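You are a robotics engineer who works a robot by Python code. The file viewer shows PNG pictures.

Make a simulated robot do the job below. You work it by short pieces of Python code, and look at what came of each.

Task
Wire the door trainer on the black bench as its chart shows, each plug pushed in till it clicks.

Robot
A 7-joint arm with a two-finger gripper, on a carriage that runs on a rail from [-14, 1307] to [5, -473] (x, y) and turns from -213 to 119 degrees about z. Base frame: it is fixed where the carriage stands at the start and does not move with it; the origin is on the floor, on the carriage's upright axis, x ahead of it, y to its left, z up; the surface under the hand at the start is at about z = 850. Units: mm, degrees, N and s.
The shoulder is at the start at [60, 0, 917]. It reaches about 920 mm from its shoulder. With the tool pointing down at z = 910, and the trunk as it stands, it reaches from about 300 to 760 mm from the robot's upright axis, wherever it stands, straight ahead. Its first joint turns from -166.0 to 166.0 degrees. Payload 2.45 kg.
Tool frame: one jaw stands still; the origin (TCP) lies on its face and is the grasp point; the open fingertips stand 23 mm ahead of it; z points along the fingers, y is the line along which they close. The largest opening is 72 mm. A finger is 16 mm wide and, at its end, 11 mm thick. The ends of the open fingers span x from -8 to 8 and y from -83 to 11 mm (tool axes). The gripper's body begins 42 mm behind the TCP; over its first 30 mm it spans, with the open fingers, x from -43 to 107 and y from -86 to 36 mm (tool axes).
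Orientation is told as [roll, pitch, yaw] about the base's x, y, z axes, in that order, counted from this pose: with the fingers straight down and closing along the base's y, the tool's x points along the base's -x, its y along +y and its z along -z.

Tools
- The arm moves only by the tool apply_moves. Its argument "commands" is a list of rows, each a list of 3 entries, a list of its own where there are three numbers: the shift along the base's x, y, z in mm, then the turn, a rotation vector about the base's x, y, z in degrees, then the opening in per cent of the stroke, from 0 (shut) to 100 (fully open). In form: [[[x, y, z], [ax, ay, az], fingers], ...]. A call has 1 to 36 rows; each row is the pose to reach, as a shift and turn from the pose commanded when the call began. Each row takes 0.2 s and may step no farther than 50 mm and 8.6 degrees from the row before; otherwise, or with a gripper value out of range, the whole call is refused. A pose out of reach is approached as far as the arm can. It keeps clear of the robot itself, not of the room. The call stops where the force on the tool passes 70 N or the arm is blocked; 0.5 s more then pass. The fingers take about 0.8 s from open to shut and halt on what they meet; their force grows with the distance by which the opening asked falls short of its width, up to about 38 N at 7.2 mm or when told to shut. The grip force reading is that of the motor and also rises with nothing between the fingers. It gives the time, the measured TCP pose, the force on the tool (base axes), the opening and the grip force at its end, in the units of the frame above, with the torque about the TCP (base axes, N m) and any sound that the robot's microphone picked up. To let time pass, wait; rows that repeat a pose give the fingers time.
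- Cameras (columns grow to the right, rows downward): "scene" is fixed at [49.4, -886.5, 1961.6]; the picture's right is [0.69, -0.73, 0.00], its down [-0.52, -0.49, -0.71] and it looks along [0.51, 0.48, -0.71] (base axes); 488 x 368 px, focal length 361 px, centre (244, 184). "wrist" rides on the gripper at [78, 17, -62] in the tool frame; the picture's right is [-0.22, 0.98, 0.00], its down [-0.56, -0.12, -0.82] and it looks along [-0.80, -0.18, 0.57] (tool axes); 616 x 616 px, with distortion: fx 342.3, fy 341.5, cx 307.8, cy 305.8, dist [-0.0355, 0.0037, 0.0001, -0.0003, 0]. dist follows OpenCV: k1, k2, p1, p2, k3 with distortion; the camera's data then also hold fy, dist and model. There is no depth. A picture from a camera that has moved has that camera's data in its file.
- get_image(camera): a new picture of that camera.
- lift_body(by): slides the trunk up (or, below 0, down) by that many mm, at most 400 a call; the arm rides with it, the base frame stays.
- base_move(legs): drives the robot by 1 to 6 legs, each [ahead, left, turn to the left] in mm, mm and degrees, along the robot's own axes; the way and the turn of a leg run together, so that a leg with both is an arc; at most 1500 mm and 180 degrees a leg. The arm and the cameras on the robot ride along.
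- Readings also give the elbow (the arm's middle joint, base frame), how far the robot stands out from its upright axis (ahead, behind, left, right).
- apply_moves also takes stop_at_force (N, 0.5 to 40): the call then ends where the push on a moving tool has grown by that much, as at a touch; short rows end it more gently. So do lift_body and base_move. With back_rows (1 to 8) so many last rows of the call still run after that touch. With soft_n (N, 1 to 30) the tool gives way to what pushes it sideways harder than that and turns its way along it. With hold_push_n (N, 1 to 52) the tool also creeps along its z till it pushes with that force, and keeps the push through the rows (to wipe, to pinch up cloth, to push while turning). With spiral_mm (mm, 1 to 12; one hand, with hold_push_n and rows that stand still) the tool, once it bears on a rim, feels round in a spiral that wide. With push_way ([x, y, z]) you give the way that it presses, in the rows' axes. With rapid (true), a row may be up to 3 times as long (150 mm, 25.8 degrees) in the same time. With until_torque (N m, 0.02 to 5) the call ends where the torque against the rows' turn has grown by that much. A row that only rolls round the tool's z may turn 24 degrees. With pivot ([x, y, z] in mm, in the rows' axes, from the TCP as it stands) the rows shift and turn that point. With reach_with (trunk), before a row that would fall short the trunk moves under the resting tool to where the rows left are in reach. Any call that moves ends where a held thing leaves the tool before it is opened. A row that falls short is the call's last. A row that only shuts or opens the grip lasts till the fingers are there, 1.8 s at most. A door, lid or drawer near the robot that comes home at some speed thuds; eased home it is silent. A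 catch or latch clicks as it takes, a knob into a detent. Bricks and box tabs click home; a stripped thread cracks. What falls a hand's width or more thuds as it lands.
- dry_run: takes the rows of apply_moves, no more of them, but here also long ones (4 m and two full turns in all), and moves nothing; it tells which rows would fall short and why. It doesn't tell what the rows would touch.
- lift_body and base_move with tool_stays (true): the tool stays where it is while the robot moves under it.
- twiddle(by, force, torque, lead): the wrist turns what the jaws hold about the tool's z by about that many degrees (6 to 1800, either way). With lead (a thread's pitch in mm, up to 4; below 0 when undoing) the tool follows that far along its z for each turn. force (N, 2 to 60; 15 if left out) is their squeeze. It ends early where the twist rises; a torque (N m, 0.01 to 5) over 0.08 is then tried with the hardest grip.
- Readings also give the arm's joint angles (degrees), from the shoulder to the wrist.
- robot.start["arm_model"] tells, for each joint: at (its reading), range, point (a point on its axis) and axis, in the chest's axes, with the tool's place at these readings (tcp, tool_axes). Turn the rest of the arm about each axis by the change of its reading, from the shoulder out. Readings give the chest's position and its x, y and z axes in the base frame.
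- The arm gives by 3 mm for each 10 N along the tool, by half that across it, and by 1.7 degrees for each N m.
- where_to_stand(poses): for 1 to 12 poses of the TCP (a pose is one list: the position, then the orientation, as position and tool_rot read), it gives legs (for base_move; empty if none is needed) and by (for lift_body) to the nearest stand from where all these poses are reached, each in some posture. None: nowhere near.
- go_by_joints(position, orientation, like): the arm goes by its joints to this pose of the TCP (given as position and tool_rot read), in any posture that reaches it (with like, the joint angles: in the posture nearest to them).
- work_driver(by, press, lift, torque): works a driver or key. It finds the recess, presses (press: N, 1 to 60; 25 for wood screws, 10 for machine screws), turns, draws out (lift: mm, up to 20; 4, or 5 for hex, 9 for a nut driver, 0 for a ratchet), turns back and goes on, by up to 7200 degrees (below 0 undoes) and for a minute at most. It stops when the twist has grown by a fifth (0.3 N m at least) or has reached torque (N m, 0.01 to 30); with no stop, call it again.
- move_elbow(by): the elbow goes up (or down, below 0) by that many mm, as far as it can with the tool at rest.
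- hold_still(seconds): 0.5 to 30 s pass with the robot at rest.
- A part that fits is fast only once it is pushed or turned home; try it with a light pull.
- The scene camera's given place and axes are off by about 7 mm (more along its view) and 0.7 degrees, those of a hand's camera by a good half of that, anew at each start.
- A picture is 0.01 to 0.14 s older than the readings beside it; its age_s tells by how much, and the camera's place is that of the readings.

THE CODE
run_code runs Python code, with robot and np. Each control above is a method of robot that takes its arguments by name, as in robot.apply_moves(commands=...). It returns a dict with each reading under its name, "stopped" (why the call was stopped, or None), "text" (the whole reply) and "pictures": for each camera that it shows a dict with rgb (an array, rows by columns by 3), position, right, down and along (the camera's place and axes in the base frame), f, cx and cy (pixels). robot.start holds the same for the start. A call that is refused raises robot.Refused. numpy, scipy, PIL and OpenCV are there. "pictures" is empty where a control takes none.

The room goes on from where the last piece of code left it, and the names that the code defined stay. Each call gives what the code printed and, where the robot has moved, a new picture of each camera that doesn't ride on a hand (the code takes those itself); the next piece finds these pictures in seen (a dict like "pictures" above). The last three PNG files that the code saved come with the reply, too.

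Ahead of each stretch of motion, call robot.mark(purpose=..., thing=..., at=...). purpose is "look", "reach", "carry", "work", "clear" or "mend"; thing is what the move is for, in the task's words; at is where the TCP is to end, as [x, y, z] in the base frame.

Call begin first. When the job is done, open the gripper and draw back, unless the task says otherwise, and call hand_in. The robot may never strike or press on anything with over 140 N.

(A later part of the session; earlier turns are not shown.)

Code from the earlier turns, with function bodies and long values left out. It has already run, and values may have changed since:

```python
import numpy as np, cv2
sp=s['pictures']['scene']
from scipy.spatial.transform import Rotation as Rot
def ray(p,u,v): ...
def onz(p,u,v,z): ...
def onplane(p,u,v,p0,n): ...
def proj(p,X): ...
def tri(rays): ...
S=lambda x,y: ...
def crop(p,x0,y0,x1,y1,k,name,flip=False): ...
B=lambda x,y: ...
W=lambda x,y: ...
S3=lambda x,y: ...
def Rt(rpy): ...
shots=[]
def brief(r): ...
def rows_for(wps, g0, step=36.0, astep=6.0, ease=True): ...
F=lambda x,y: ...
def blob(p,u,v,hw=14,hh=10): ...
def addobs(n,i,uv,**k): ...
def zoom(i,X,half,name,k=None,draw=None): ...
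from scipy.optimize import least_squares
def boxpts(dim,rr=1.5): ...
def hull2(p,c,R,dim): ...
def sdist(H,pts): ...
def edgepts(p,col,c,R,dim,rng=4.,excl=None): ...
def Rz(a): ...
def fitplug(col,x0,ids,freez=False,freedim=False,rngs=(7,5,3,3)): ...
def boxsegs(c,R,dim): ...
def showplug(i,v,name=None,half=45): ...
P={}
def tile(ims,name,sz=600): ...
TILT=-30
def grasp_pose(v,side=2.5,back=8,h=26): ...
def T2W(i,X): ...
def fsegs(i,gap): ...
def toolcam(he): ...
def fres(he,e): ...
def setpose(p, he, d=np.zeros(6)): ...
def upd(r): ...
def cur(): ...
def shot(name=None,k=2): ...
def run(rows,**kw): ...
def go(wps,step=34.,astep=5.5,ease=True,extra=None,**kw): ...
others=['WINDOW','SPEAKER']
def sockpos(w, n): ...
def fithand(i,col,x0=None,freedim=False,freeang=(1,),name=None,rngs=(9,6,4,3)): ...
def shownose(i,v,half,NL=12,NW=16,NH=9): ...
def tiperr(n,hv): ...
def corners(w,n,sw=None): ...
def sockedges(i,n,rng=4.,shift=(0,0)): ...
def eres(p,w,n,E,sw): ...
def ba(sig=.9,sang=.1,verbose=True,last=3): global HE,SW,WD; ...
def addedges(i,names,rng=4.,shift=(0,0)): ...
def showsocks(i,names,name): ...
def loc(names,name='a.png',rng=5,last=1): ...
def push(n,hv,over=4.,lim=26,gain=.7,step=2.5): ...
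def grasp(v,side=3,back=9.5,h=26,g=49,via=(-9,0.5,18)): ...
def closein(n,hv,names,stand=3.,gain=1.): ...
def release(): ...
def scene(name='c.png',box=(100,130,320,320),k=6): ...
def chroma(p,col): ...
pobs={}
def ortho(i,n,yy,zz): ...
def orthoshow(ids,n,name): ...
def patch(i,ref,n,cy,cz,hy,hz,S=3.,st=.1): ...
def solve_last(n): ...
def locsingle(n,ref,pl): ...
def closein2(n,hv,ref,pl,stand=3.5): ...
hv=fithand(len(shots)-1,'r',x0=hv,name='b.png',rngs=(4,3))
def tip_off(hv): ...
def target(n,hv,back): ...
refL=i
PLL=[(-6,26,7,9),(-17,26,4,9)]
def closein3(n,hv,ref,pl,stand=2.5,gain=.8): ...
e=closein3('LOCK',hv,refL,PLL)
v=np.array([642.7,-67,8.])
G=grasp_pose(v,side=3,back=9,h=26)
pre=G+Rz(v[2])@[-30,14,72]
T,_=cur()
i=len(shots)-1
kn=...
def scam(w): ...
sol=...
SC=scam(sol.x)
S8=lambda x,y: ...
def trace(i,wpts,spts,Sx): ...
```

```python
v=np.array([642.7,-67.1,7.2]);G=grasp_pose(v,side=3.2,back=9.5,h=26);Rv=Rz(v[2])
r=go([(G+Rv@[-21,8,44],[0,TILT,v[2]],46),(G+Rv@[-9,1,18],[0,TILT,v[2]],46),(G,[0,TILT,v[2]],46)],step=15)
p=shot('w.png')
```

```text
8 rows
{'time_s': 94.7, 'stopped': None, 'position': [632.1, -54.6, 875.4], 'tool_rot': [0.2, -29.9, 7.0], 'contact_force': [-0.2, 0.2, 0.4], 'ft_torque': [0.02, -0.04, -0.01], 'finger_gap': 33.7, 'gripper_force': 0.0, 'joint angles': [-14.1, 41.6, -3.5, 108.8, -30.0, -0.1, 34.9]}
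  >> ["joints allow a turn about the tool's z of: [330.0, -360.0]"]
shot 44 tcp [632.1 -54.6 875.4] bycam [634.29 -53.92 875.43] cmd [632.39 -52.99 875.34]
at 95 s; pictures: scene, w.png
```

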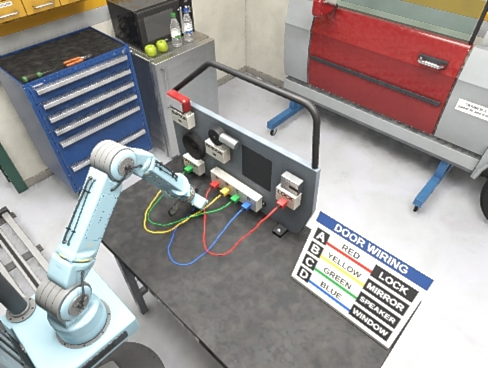

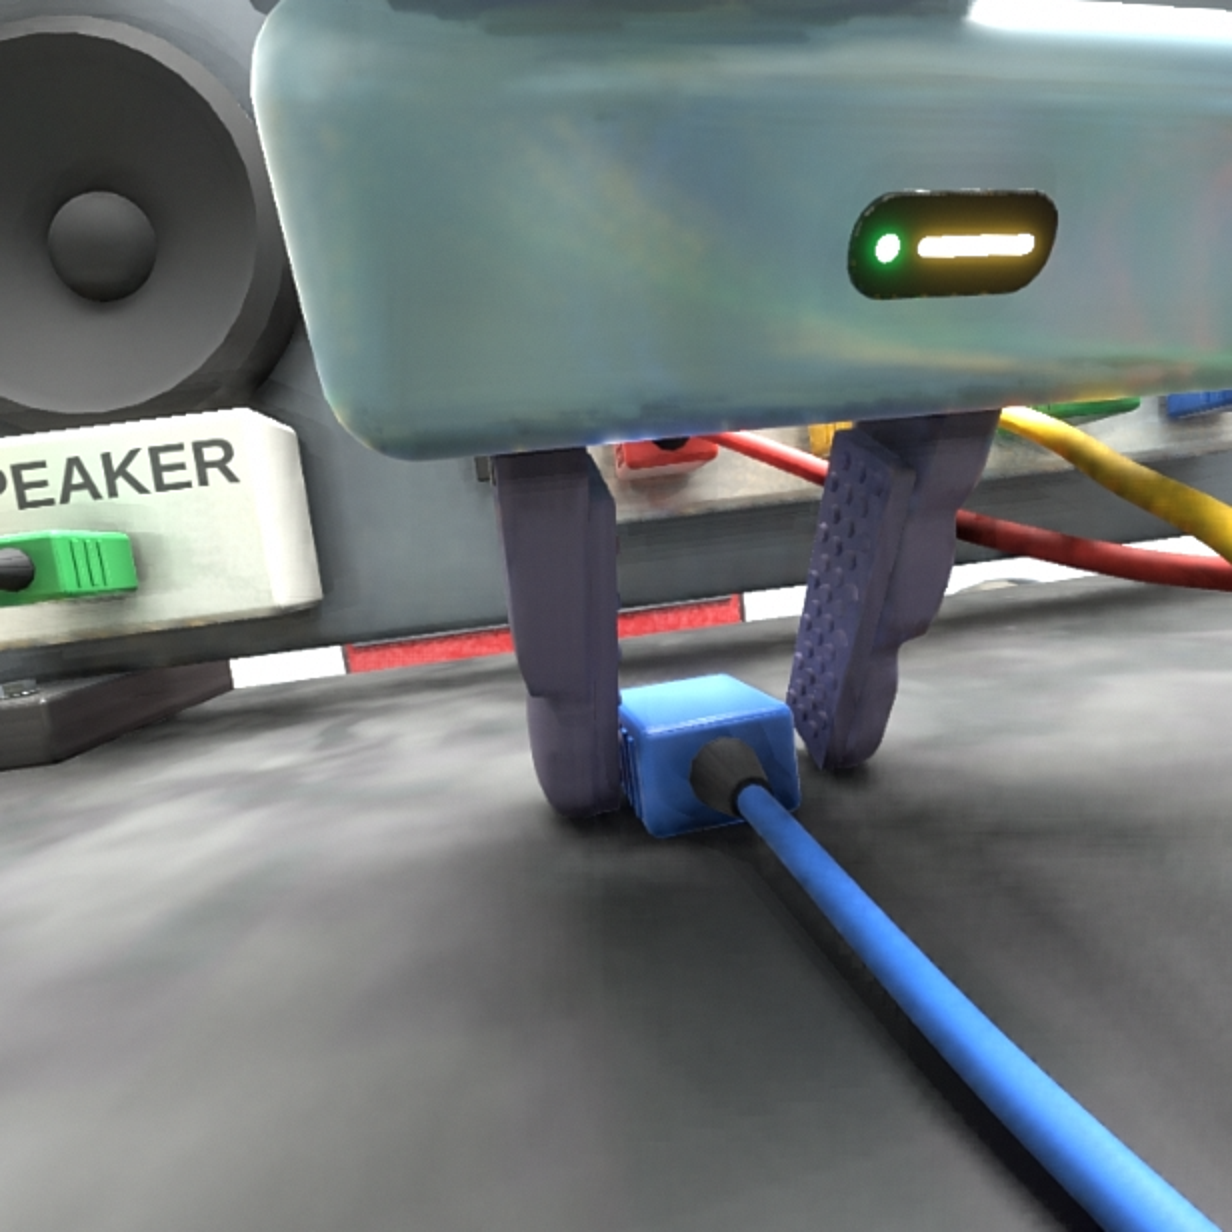

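```python
r=run([[[0,0,0],[0,0,0],0]])
p=shot();hv=fithand(len(shots)-1,'b',x0=[10,-11.7,-17.5,0,0,0,30,24,17])
assert 21<r['finger_gap']<24.5 and abs(hv[4])<4
X,rpy=target('WINDOW',hv,28);print(X)
robot.mark(purpose='carry',thing='blue plug to socket WINDOW',at=(X+[28,0,0]).round(0).tolist())
T,_=cur()
go([(T+[-1,7,32],[0,TILT,6],0),([650,-44,968],[0,TILT,3],0),(X+[0,14,-12],rpy,0)],step=24)
p=shot('w.png');hv=fithand(len(shots)-1,'b',x0=hv,name='b.png',rngs=(4,3));print(tiperr('WINDOW',hv))
s=scene(box=(110,140,330,330))
```

```text
1 rows
{'time_s': 95.4, 'stopped': None, 'position': [632.1, -54.7, 875.4], 'tool_rot': [0.2, -29.9, 7.0], 'contact_force': [-0.5, 0.4, 1.1], 'ft_torque': [-0.01, -0.01, -0.02], 'finger_gap': 22.8, 'gripper_force': 38.3, 'joint angles': [-14.1, 41.6, -3.5, 108.8, -30.0, -0.1, 34.9]}
  >> ['mean force: [0.02, -0.15, 0.02]', "joints allow a turn about the tool's z of: [330.0, -360.0]"]
shot 45 tcp [632.1 -54.7 875.4] bycam [634.39 -53.92 875.43] cmd [632.39 -52.99 875.34]
inhand [  8.46 -11.76 -16.72   0.    -2.26   0.    30.    24.    17.  ] rms 0.33 127
[ 672.22  -64.18 1086.44]
11 rows
{'time_s': 98.1, 'stopped': None, 'position': [672.0, -50.5, 1075.1], 'tool_rot': [-0.1, -28.0, 0.7], 'contact_force': [0.2, 0.6, -0.3], 'ft_torque': [-0.02, -0.02, -0.01], 'finger_gap': 22.8, 'gripper_force': 37.5, 'joint angles': [-3.4, 29.8, 13.0, 88.5, -31.8, 42.3, 15.3]}
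  >> ["joints allow a turn about the tool's z of: [240.0, -210.0]"]
shot 46 tcp [ 672.   -50.5 1075.1] bycam [ 671.08  -49.87 1075.51] cmd [ 671.37  -48.86 1074.37]
inhand [  8.83 -11.86 -16.85   0.    -1.76   0.    30.    24.    17.  ] rms 0.25 158
[-28.21  13.92 -11.56]
at 98 s; pictures: scene, w.png, b.png, c.png
```

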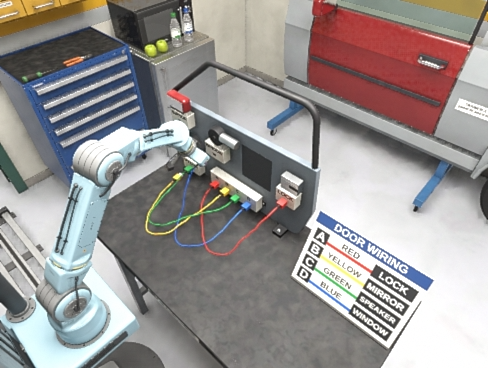

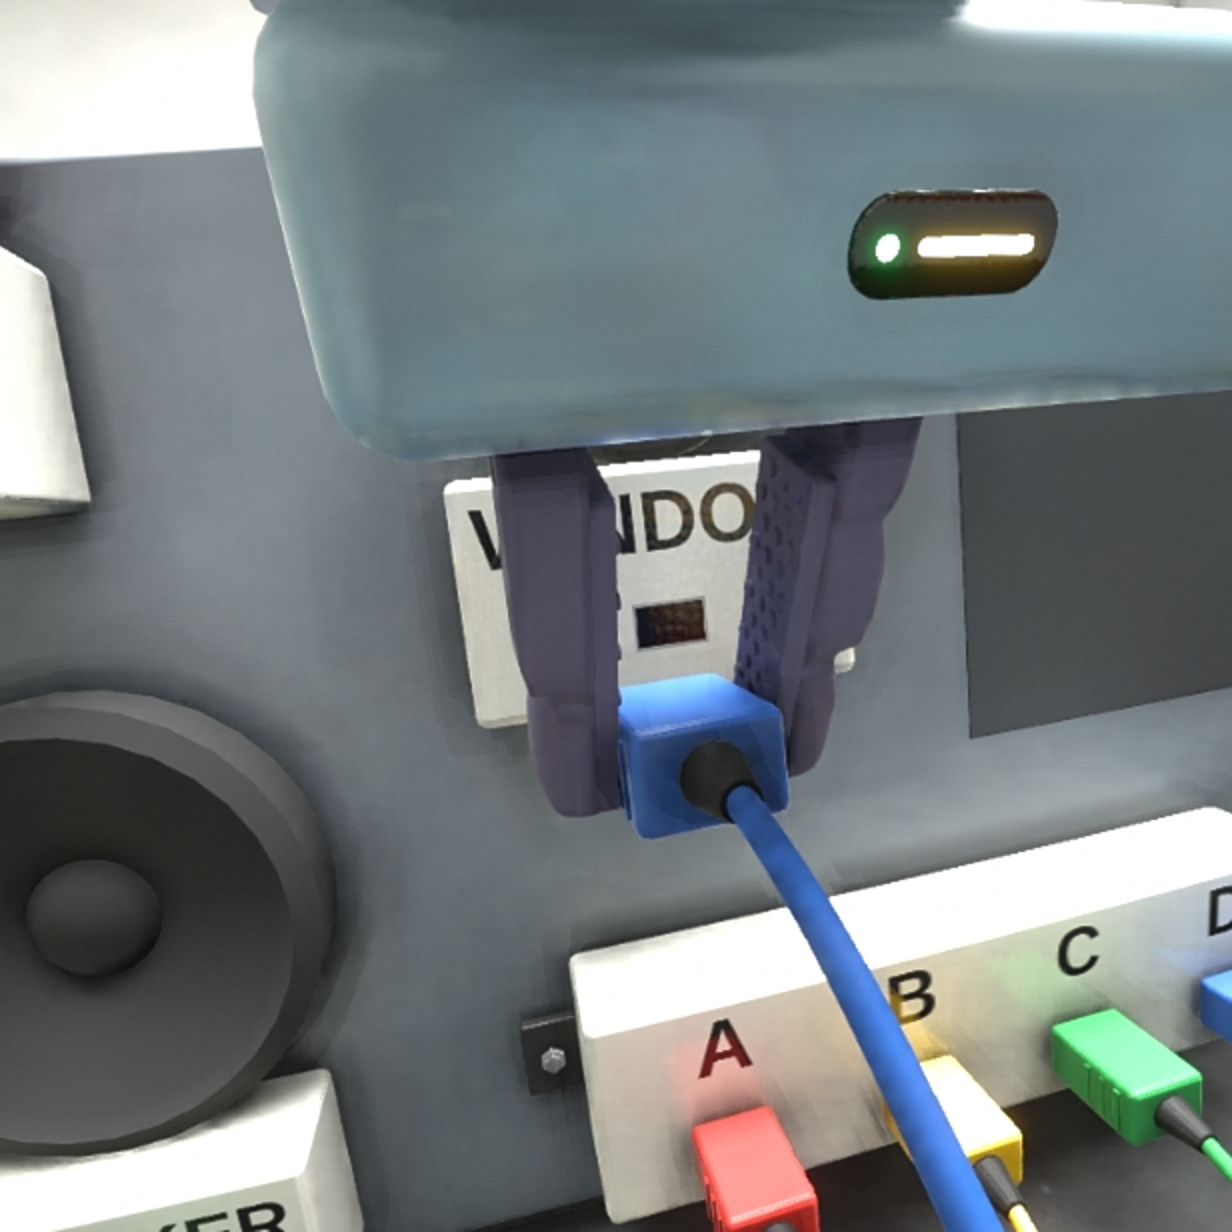

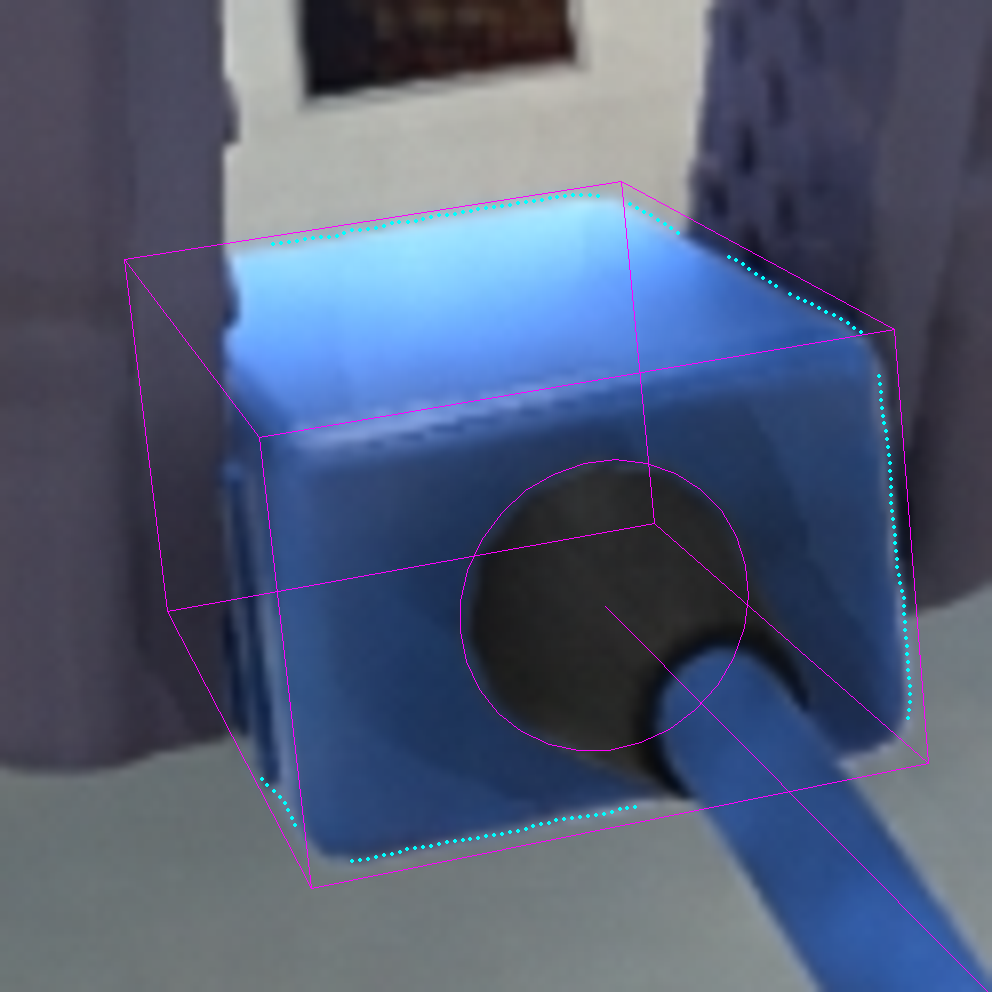

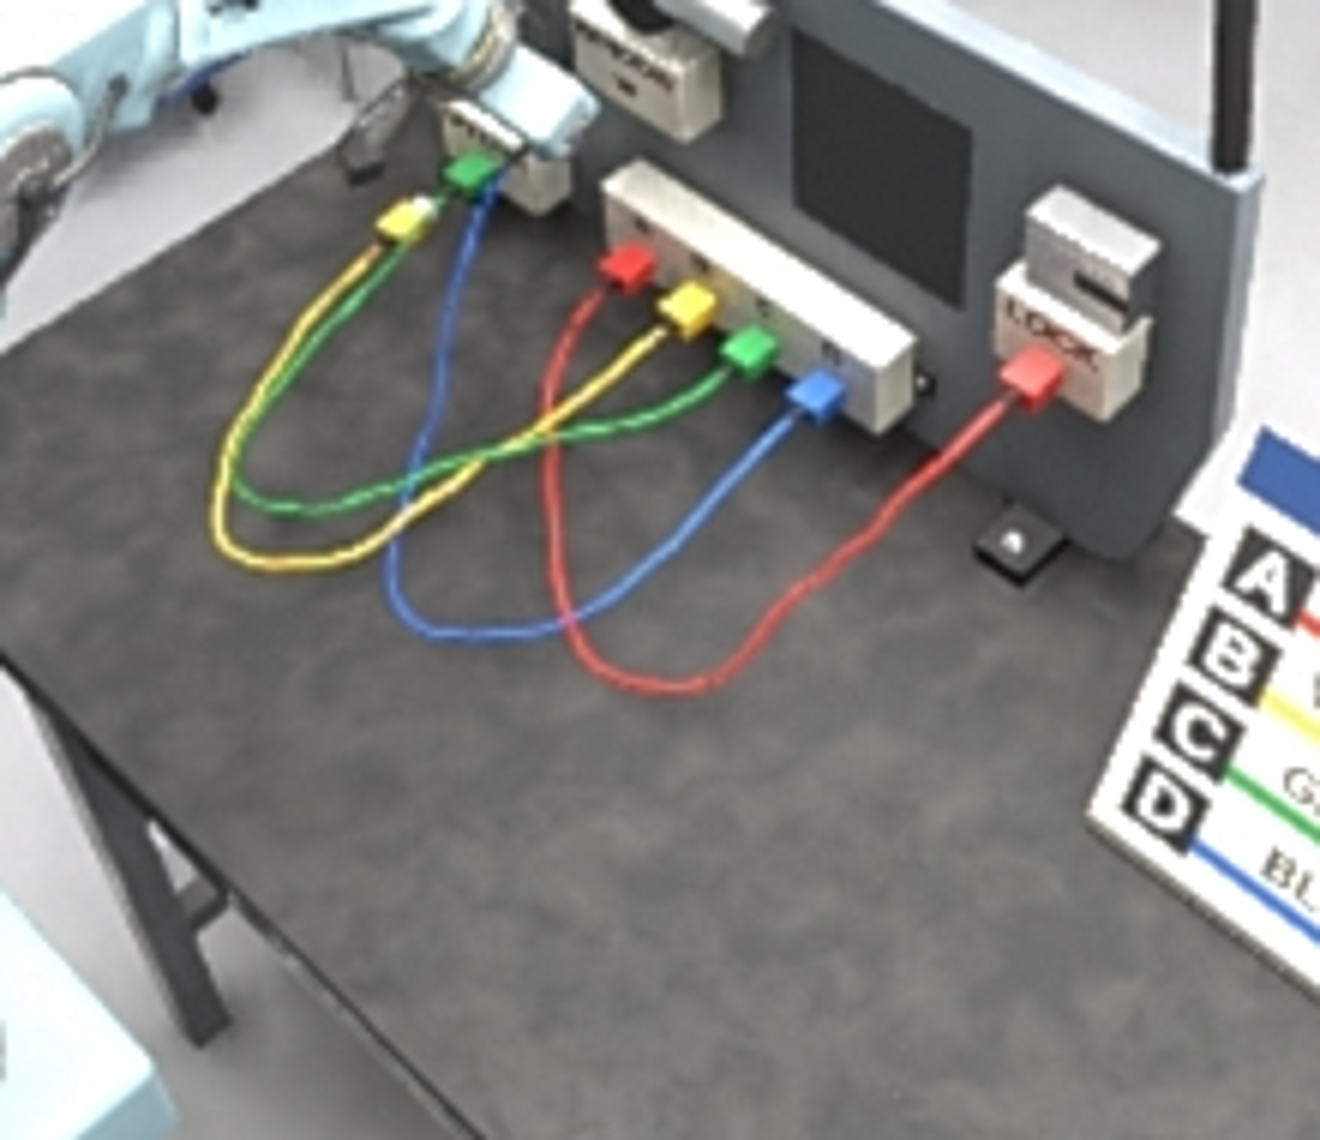

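```python
i=len(shots)-1;refW=i
loc(['WINDOW'],rng=5)
print(sockpos(WD,'WINDOW'),tiperr('WINDOW',hv))
fithand(i,'b',x0=hv,freeang=(0,1,2),rngs=(3,3));fithand(33,'g',x0=[10.8,-11.8,-17.5,0,0,0,30,24,17],freeang=(0,1,2),rngs=(3,3))
_,Za=zoom(2,F(178,234),30,None,k=10);_,Zb=zoom(23,F(48,222),30,None,k=10)
tile([zoom(2,F(178,234),30,None,k=10)[0],zoom(23,F(48,222),30,None,k=10)[0],zoom(43,F(240,485),40,None,k=10)[0]],'b.png')
print('hub',tri([ray(shots[2],*F(177,234)),ray(shots[23],*F(44,223))]))
print('speaker dome',tri([ray(shots[43],*F(241,485)),ray(shots[46],*F(95,918)),ray(shots[44],*F(102,246))]))
```

```text
door [ 735.72  -78.27  919.51    0.61   58.     -0.43    2.97  150.04    0.04  162.93  -15.09   -0.71 -336.74  139.83   -0.    194.02  216.38] 
 sd [0.92 0.48 0.48 0.14 0.13 0.47 0.32 0.31 0.69 0.47 0.35 0.98 0.97 0.56 1.5  1.66 1.8 ] 
HE [-0.77 -1.06 -2.43 -0.71  0.27  0.23] SW [17.25 10.08] cost 37.1
46 [ 0.1   0.36 -0.64  0.    0.01  0.01] T [ 671.64  -49.83 1074.67] cmd [ 671.37  -48.86 1074.37] {'WINDOW': (91, 0.16)}
[ 735.26  -75.3  1069.56] [-28.1   14.31 -12.3 ]
inhand [  8.81 -11.75 -16.83   0.02  -1.75   0.6   30.    24.    17.  ] rms 0.24 158
inhand [ 10.68 -11.8  -17.46   0.3   -0.05  -0.07  30.    24.    17.  ] rms 0.16 154
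hub (array([ 737.54,  -73.57, 1145.45]), [np.float64(0.5542031873358844), np.float64(0.5542031873357915)])
speaker dome (array([ 763.65,   84.42, 1007.09]), [np.float64(0.6664564416521317), np.float64(0.6218047845540348), np.float64(0.0717875559438896)])
at 98 s; pictures: a.png, b.png
```

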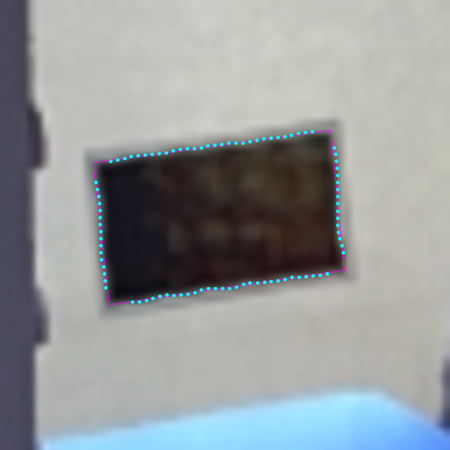

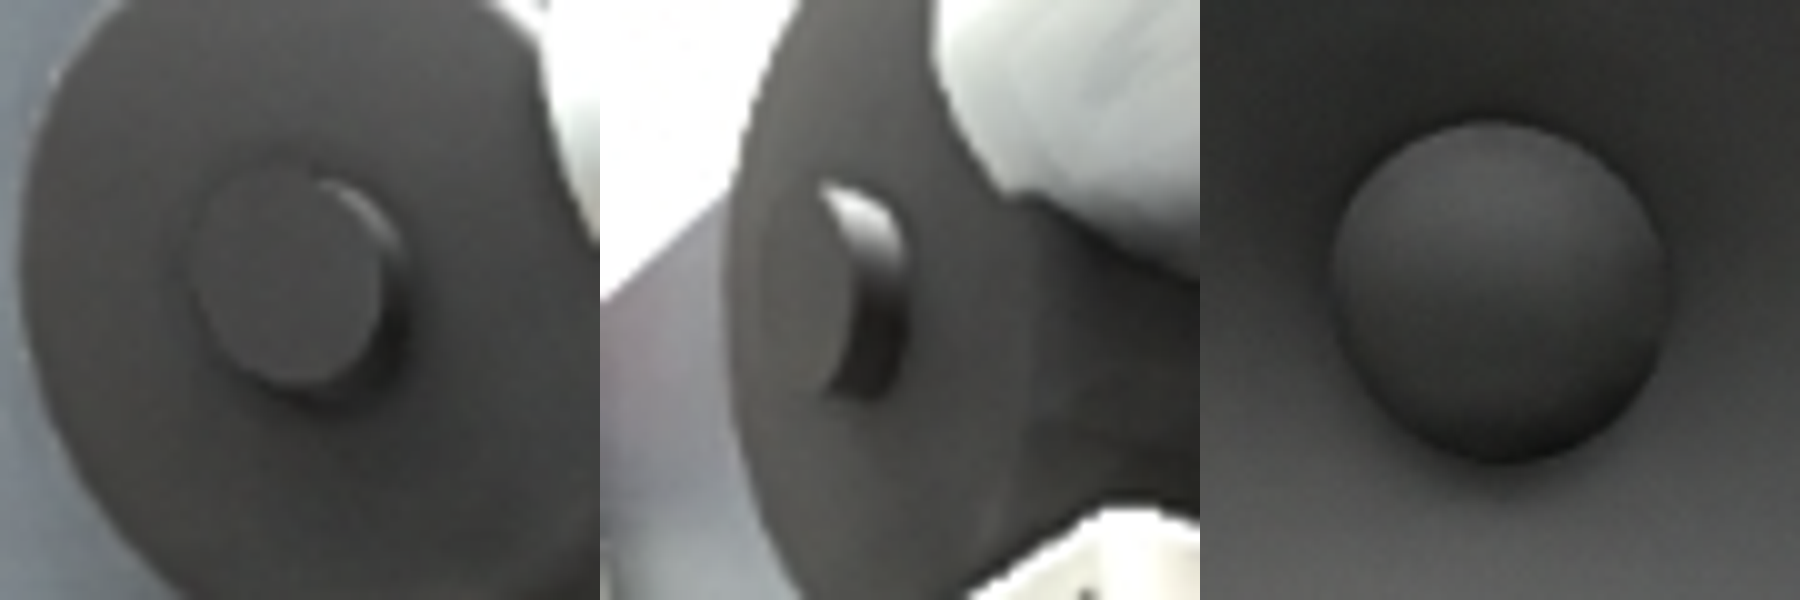

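```python
hv[5]=.4;hv[1]=-11.8
X,rpy=target('WINDOW',hv,3.5);print(X,rpy)
robot.mark(purpose='work',thing='blue plug into socket WINDOW',at=(X+[15,0,0]).round(0).tolist())
go([(X+[-9,1,-1],rpy,0),(X,rpy,0)],step=11)
p=shot();orthoshow([refW,len(shots)-1],'WINDOW','b.png')
PLW=[(-5,26,6,9),(-14,26,4,9)]
locsingle('WINDOW',refW,PLW);e=tiperr('WINDOW',hv);print(e)
if np.abs(e[1:]).max()<1.5 and e[0]<-2 and len(pobs[len(shots)-1,'WINDOW'])>=2:
    r=push('WINDOW',hv,gain=.8);shot('w.png');locsingle('WINDOW',refW,PLW[:1]);print(tiperr('WINDOW',hv))
s=scene(box=(110,110,330,300))
```

```text
[ 696.23  -64.1  1086.62] [0, np.float64(-28.592608257713625), np.float64(0.6050531780650484)]
5 rows
{'time_s': 99.5, 'stopped': None, 'position': [696.3, -63.3, 1084.6], 'tool_rot': [-0.2, -28.8, 0.4], 'contact_force': [-0.1, -0.2, -0.2], 'ft_torque': [-0.02, -0.01, -0.01], 'finger_gap': 22.8, 'gripper_force': 37.9, 'joint angles': [-2.0, 32.2, 13.2, 82.6, -31.7, 45.3, 11.7]}
  >> ["joints allow a turn about the tool's z of: [240.0, -200.0]"]
shot 47 tcp [ 696.3  -63.3 1084.6] bycam [ 697.28  -63.62 1085.41] cmd [ 695.96  -63.13 1086.32]
WINDOW (-5, 26) shift -0.2 0.1 ncc 0.991
WINDOW (-14, 26) shift -0.3 0.1 ncc 0.993
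d [ 0.13  0.21 -0.11  0.    0.    0.  ] cost 0.12 T [ 696.92  -63.25 1084.9 ]
[-2.83  0.61 -1.63]
at 99 s; pictures: scene, b.png, c.png
```

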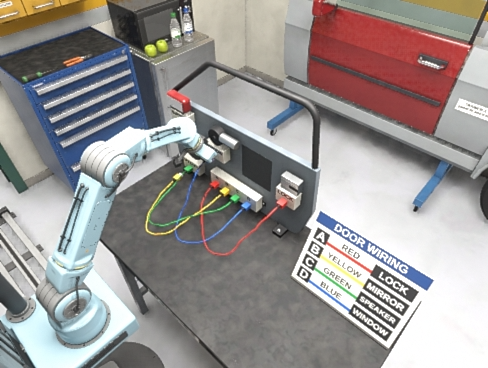

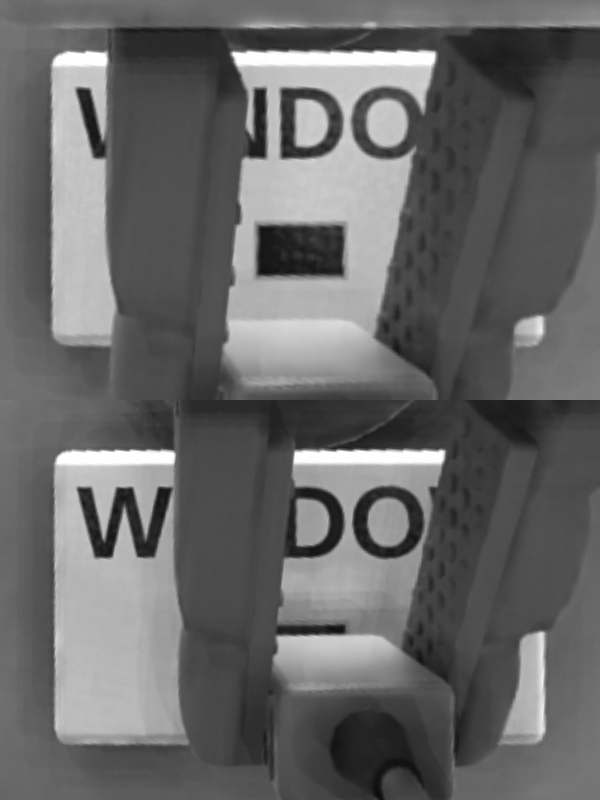

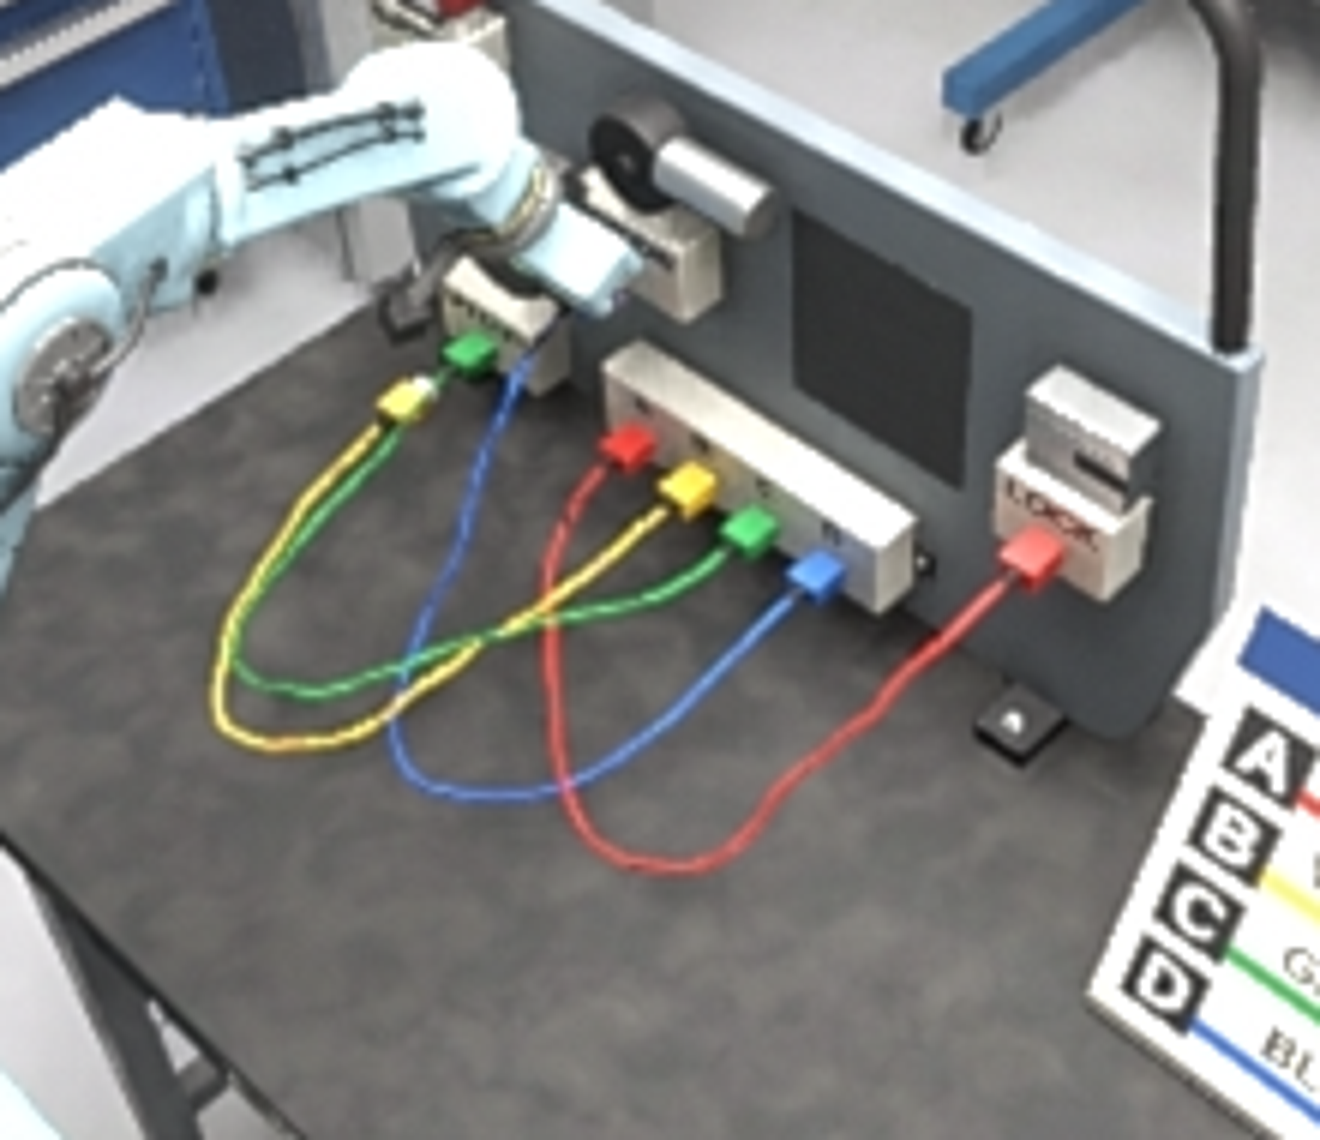

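```python
def push2(n,hv,gain=.85,over=4.,lim=26):
    e=tiperr(n,hv);L=-e[0]+12+over;xs=np.r_[1.,np.linspace(1,L,9)[1:]]
    return run([[(Rz(WD[3])@[x,-e[1]*gain,-e[2]*gain]).round(2).tolist(),[0,0,0],0] for x in xs],stop_at_force=lim)
r=push2('WINDOW',hv);shot('w.png');locsingle('WINDOW',refW,PLW[:1]);print(tiperr('WINDOW',hv))
```

```text
9 rows
{'time_s': 101.7, 'stopped': None, 'position': [713.4, -64.5, 1086.3], 'tool_rot': [0.0, -28.1, 0.1], 'contact_force': [-9.4, -0.7, -3.7], 'ft_torque': [0.08, 0.24, -0.13], 'finger_gap': 22.8, 'gripper_force': 38.0, 'joint angles': [-2.1, 34.8, 13.3, 77.6, -32.0, 48.8, 9.5]}
  >> ["joints allow a turn about the tool's z of: [240.0, -200.0]", 'heard: snap']
shot 48 tcp [ 713.4  -64.5 1086.3] bycam [ 713.22  -63.77 1086.68] cmd [ 714.79  -63.45 1087.7 ]
WINDOW (-5, 26) shift -0.2 -0.1 ncc 0.985
d [ 0.06  0.18  0.09 -0.   -0.    0.  ] cost 0.03 T [ 713.37  -63.96 1086.58]
[13.38 -0.39 -0.33]
at 102 s; pictures: scene, w.png
```

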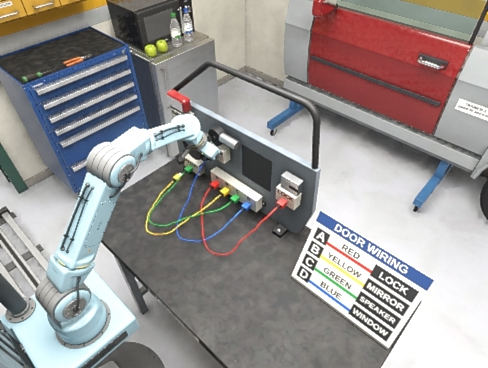

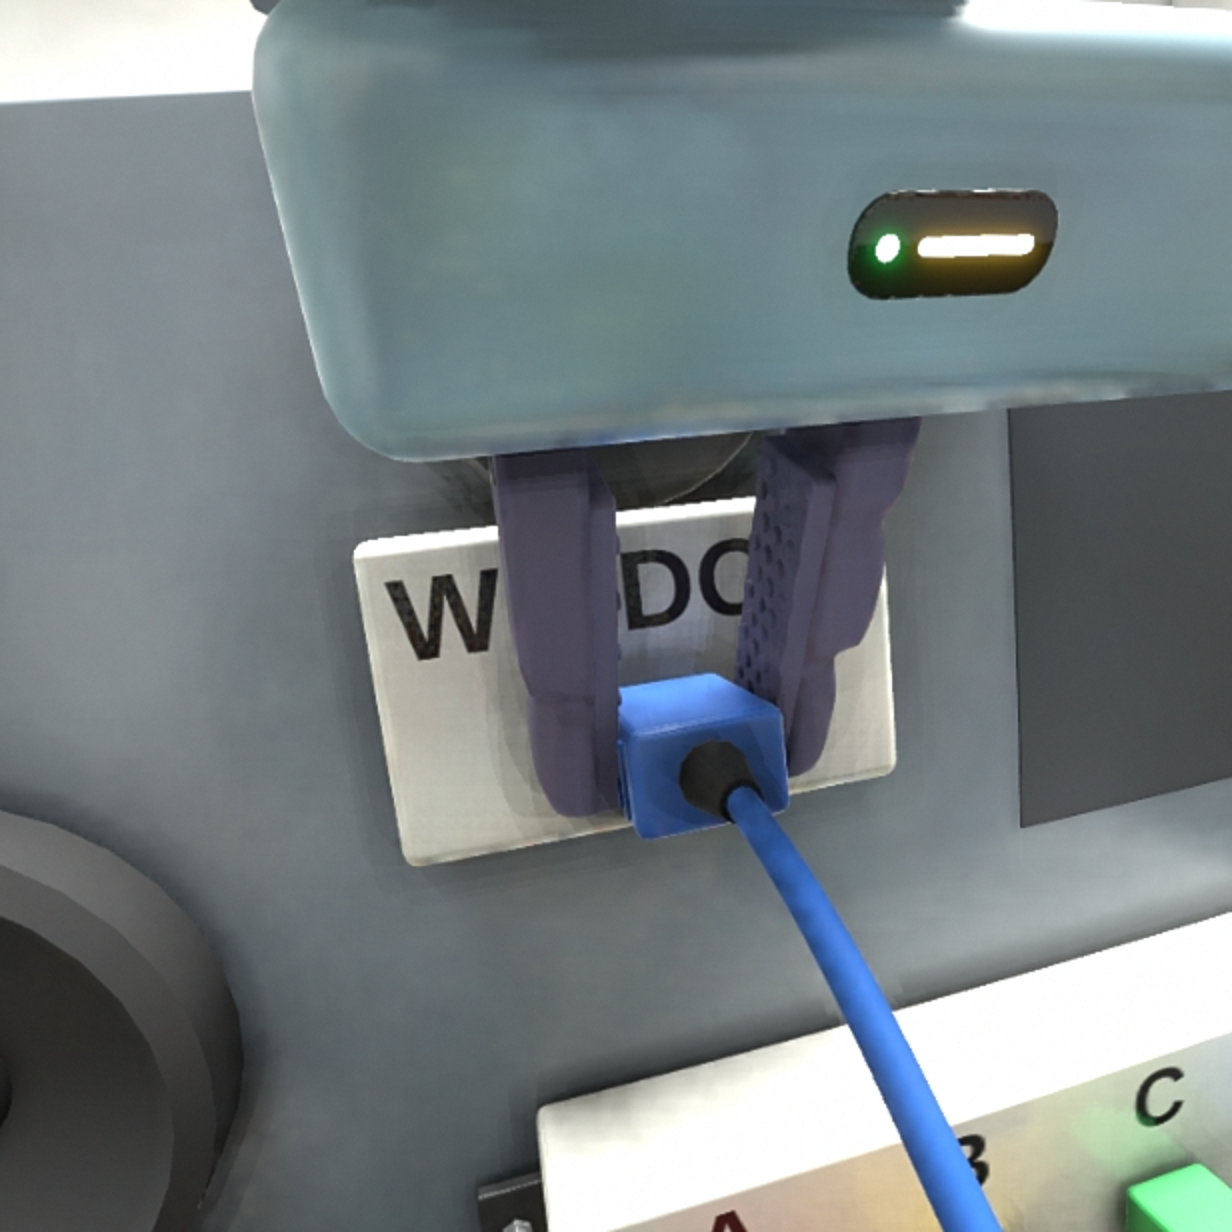

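```python
c=onz(shots[26],*F(390,912),858);print(c)
v=fitplug('Y',[c[0],c[1],3],[26])[:3]
robot.mark(purpose='clear',thing='blue plug in socket WINDOW',at=[680,-62,1118])
release()
G=grasp_pose(v,side=3,back=9,h=26);pre=G+Rz(v[2])@[-32,16,62];print(G,pre)
T,_=cur()
robot.mark(purpose='reach',thing='yellow plug',at=G.round(0).tolist())
go([(T+[-20,1,24],[0,-28.5,.5],47),(T+[-50,45,36],[0,-29,1],47),([636,105,1060],[0,TILT,v[2]*.6],47),([626,138,985],[0,TILT,v[2]],47),(pre,[0,TILT,v[2]],47)],step=30)
p=shot('w.png');s=scene(box=(120,140,280,270),k=8)
```

```text
[681.54 121.51 858.  ]
Y [679.05 121.13  -3.25 849.6   30.    24.    17.  ] rms 0.6 [76]
2 rows
{'time_s': 102.6, 'stopped': None, 'position': [713.1, -63.3, 1087.3], 'tool_rot': [-0.1, -28.8, 0.6], 'contact_force': [0.1, 0.3, -0.1], 'ft_torque': [-0.01, -0.04, -0.03], 'finger_gap': 33.5, 'gripper_force': 0.0, 'joint angles': [-2.0, 34.3, 13.4, 78.4, -31.8, 47.5, 9.7]}
  >> ["joints allow a turn about the tool's z of: [240.0, -200.0]"]
[670.92 136.62 875.6 ] [639.88 154.4  937.6 ]
16 rows
{'time_s': 106.3, 'stopped': None, 'position': [637.6, 153.3, 937.3], 'tool_rot': [0.0, -29.9, -3.4], 'contact_force': [-0.6, -0.1, 0.1], 'ft_torque': [0.04, -0.01, -0.05], 'finger_gap': 33.5, 'gripper_force': 0.0, 'joint angles': [-33.5, 44.9, 0.2, 86.1, -46.2, 34.3, 57.7]}
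  >> ["joints allow a turn about the tool's z of: [200.0, -240.0]"]
shot 49 tcp [637.6 153.3 937.3] bycam [638.23 155.09 938.16] cmd [638.07 155.75 938.  ]
at 106 s; pictures: scene, w.png, c.png
```

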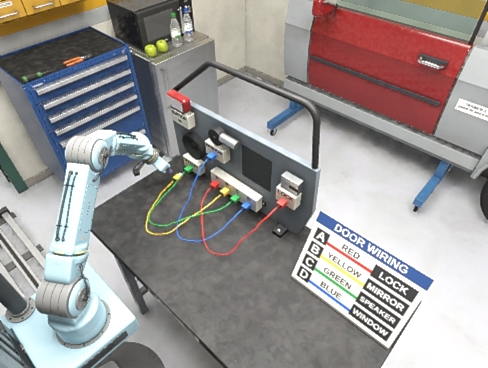

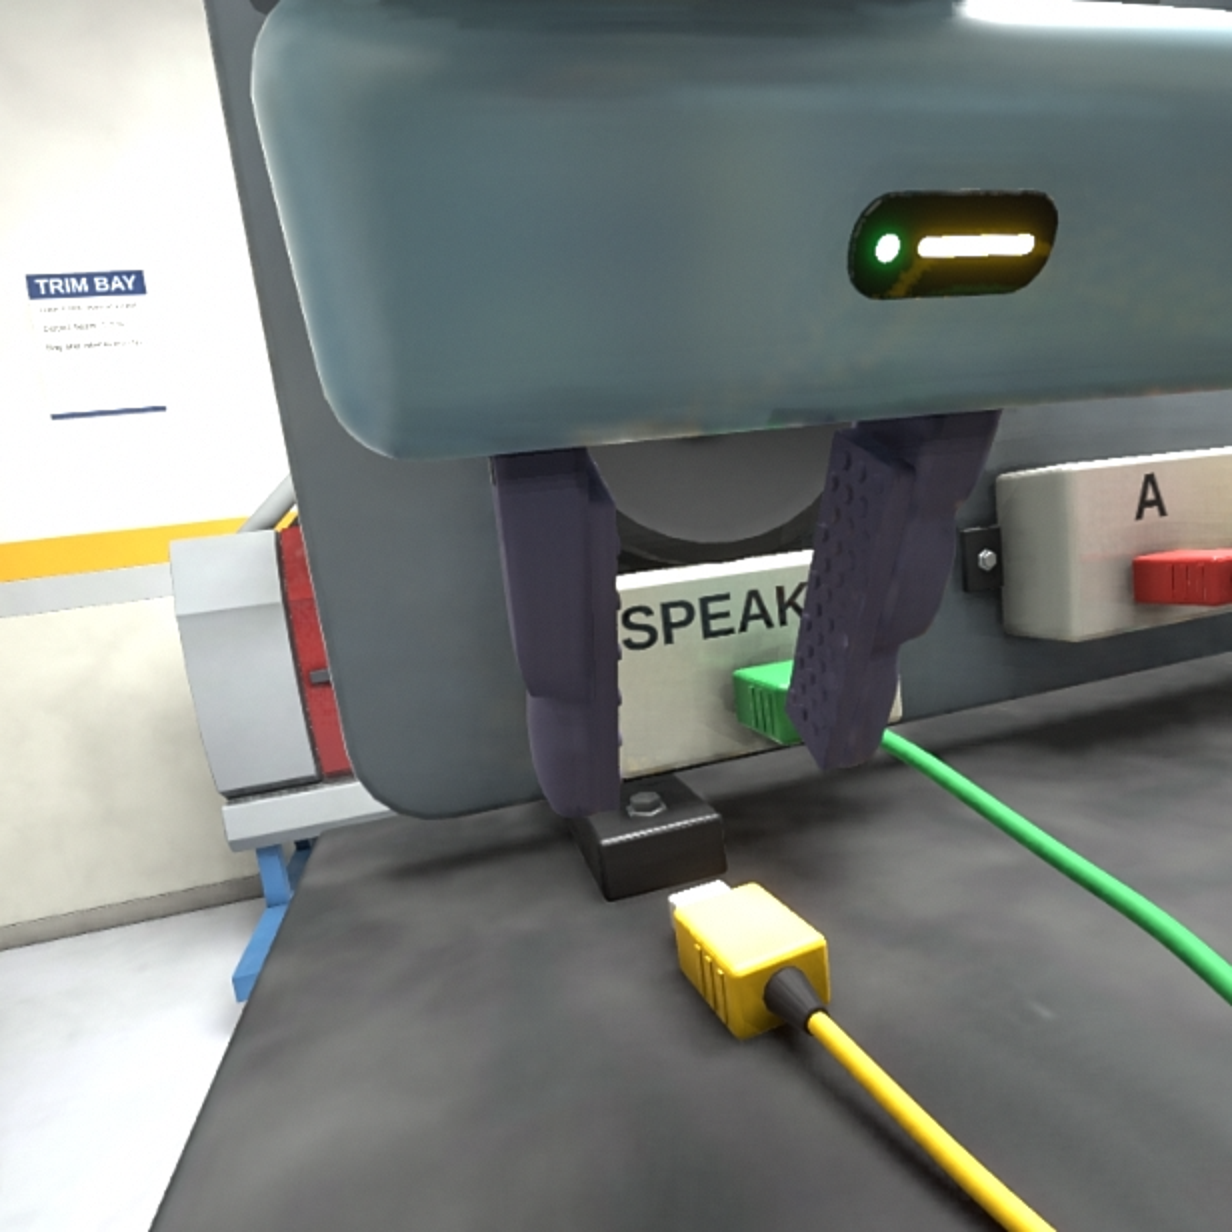

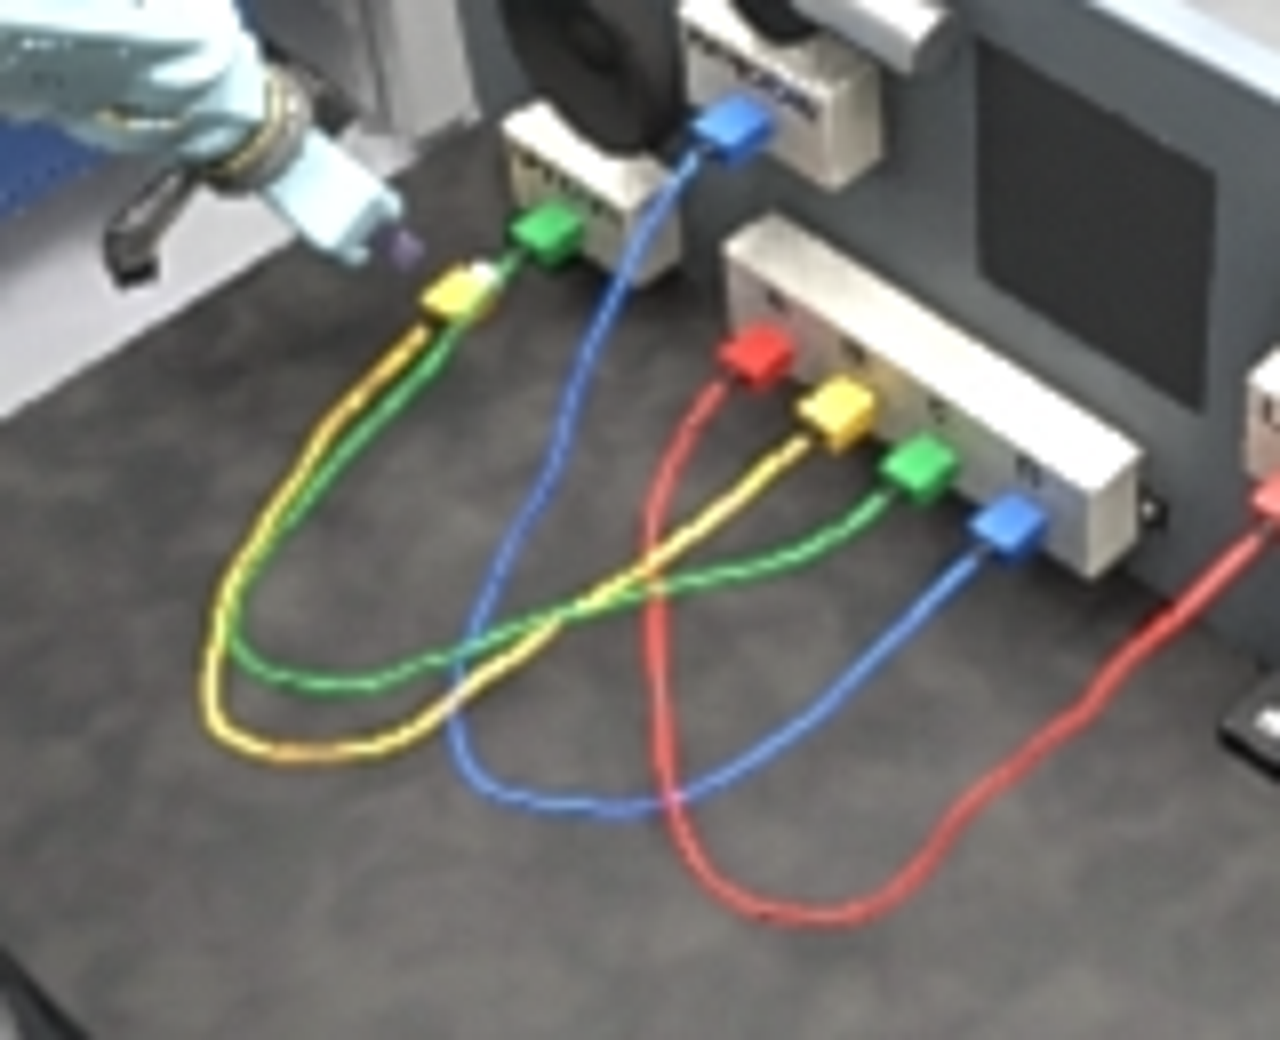

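```python
i=len(shots)-1
fitplug('y',[678,121,-2],[i],freez=True);P['y1']=fitplug('y',[678,121,-2],[i]);showplug(i,P['y1'],'a.png',half=60)
Sx=lambda x,y:(120+(x+.5)/8-.5,140+(y+.5)/8-.5)
trace(i,[(890,742),(960,788),(1050,850),(1140,910),(1225,985)],[(520,258),(480,300),(445,345),(390,405),(335,465),(285,535)],Sx)
X,rpy=target('MIRROR',np.array([10,-11.7,-17.5,0,0,0,30,24,17]),-12);T,R=cur();print(X)
print(robot.dry_run(commands=[[(X-T).tolist(),Rot.from_matrix(Rt(rpy)@R.T).as_rotvec(degrees=True).tolist(),47],[(X-T+[4,0,0]).tolist(),Rot.from_matrix(Rt(rpy)@R.T).as_rotvec(degrees=True).tolist(),47]])['text'])
```

```text
y [676.93 122.11   5.3  851.4   30.    24.    17.  ] rms 0.41 [169]
y [679.15 121.17   6.69 849.6   30.    24.    17.  ] rms 0.58 [167]
   (890, 742) [678.  80. 901.] 0.0
   (960, 788) [658.  78. 896.] 0.0
   (1050, 850) [639.  75. 889.] 0.1
   (1140, 910) [623.  73. 885.] 0.1
   (1225, 985) [609.  73. 879.] 0.0
[ 708.55  127.18 1153.4 ]
every row is in reach
at 106 s; pictures: scene, a.png
```

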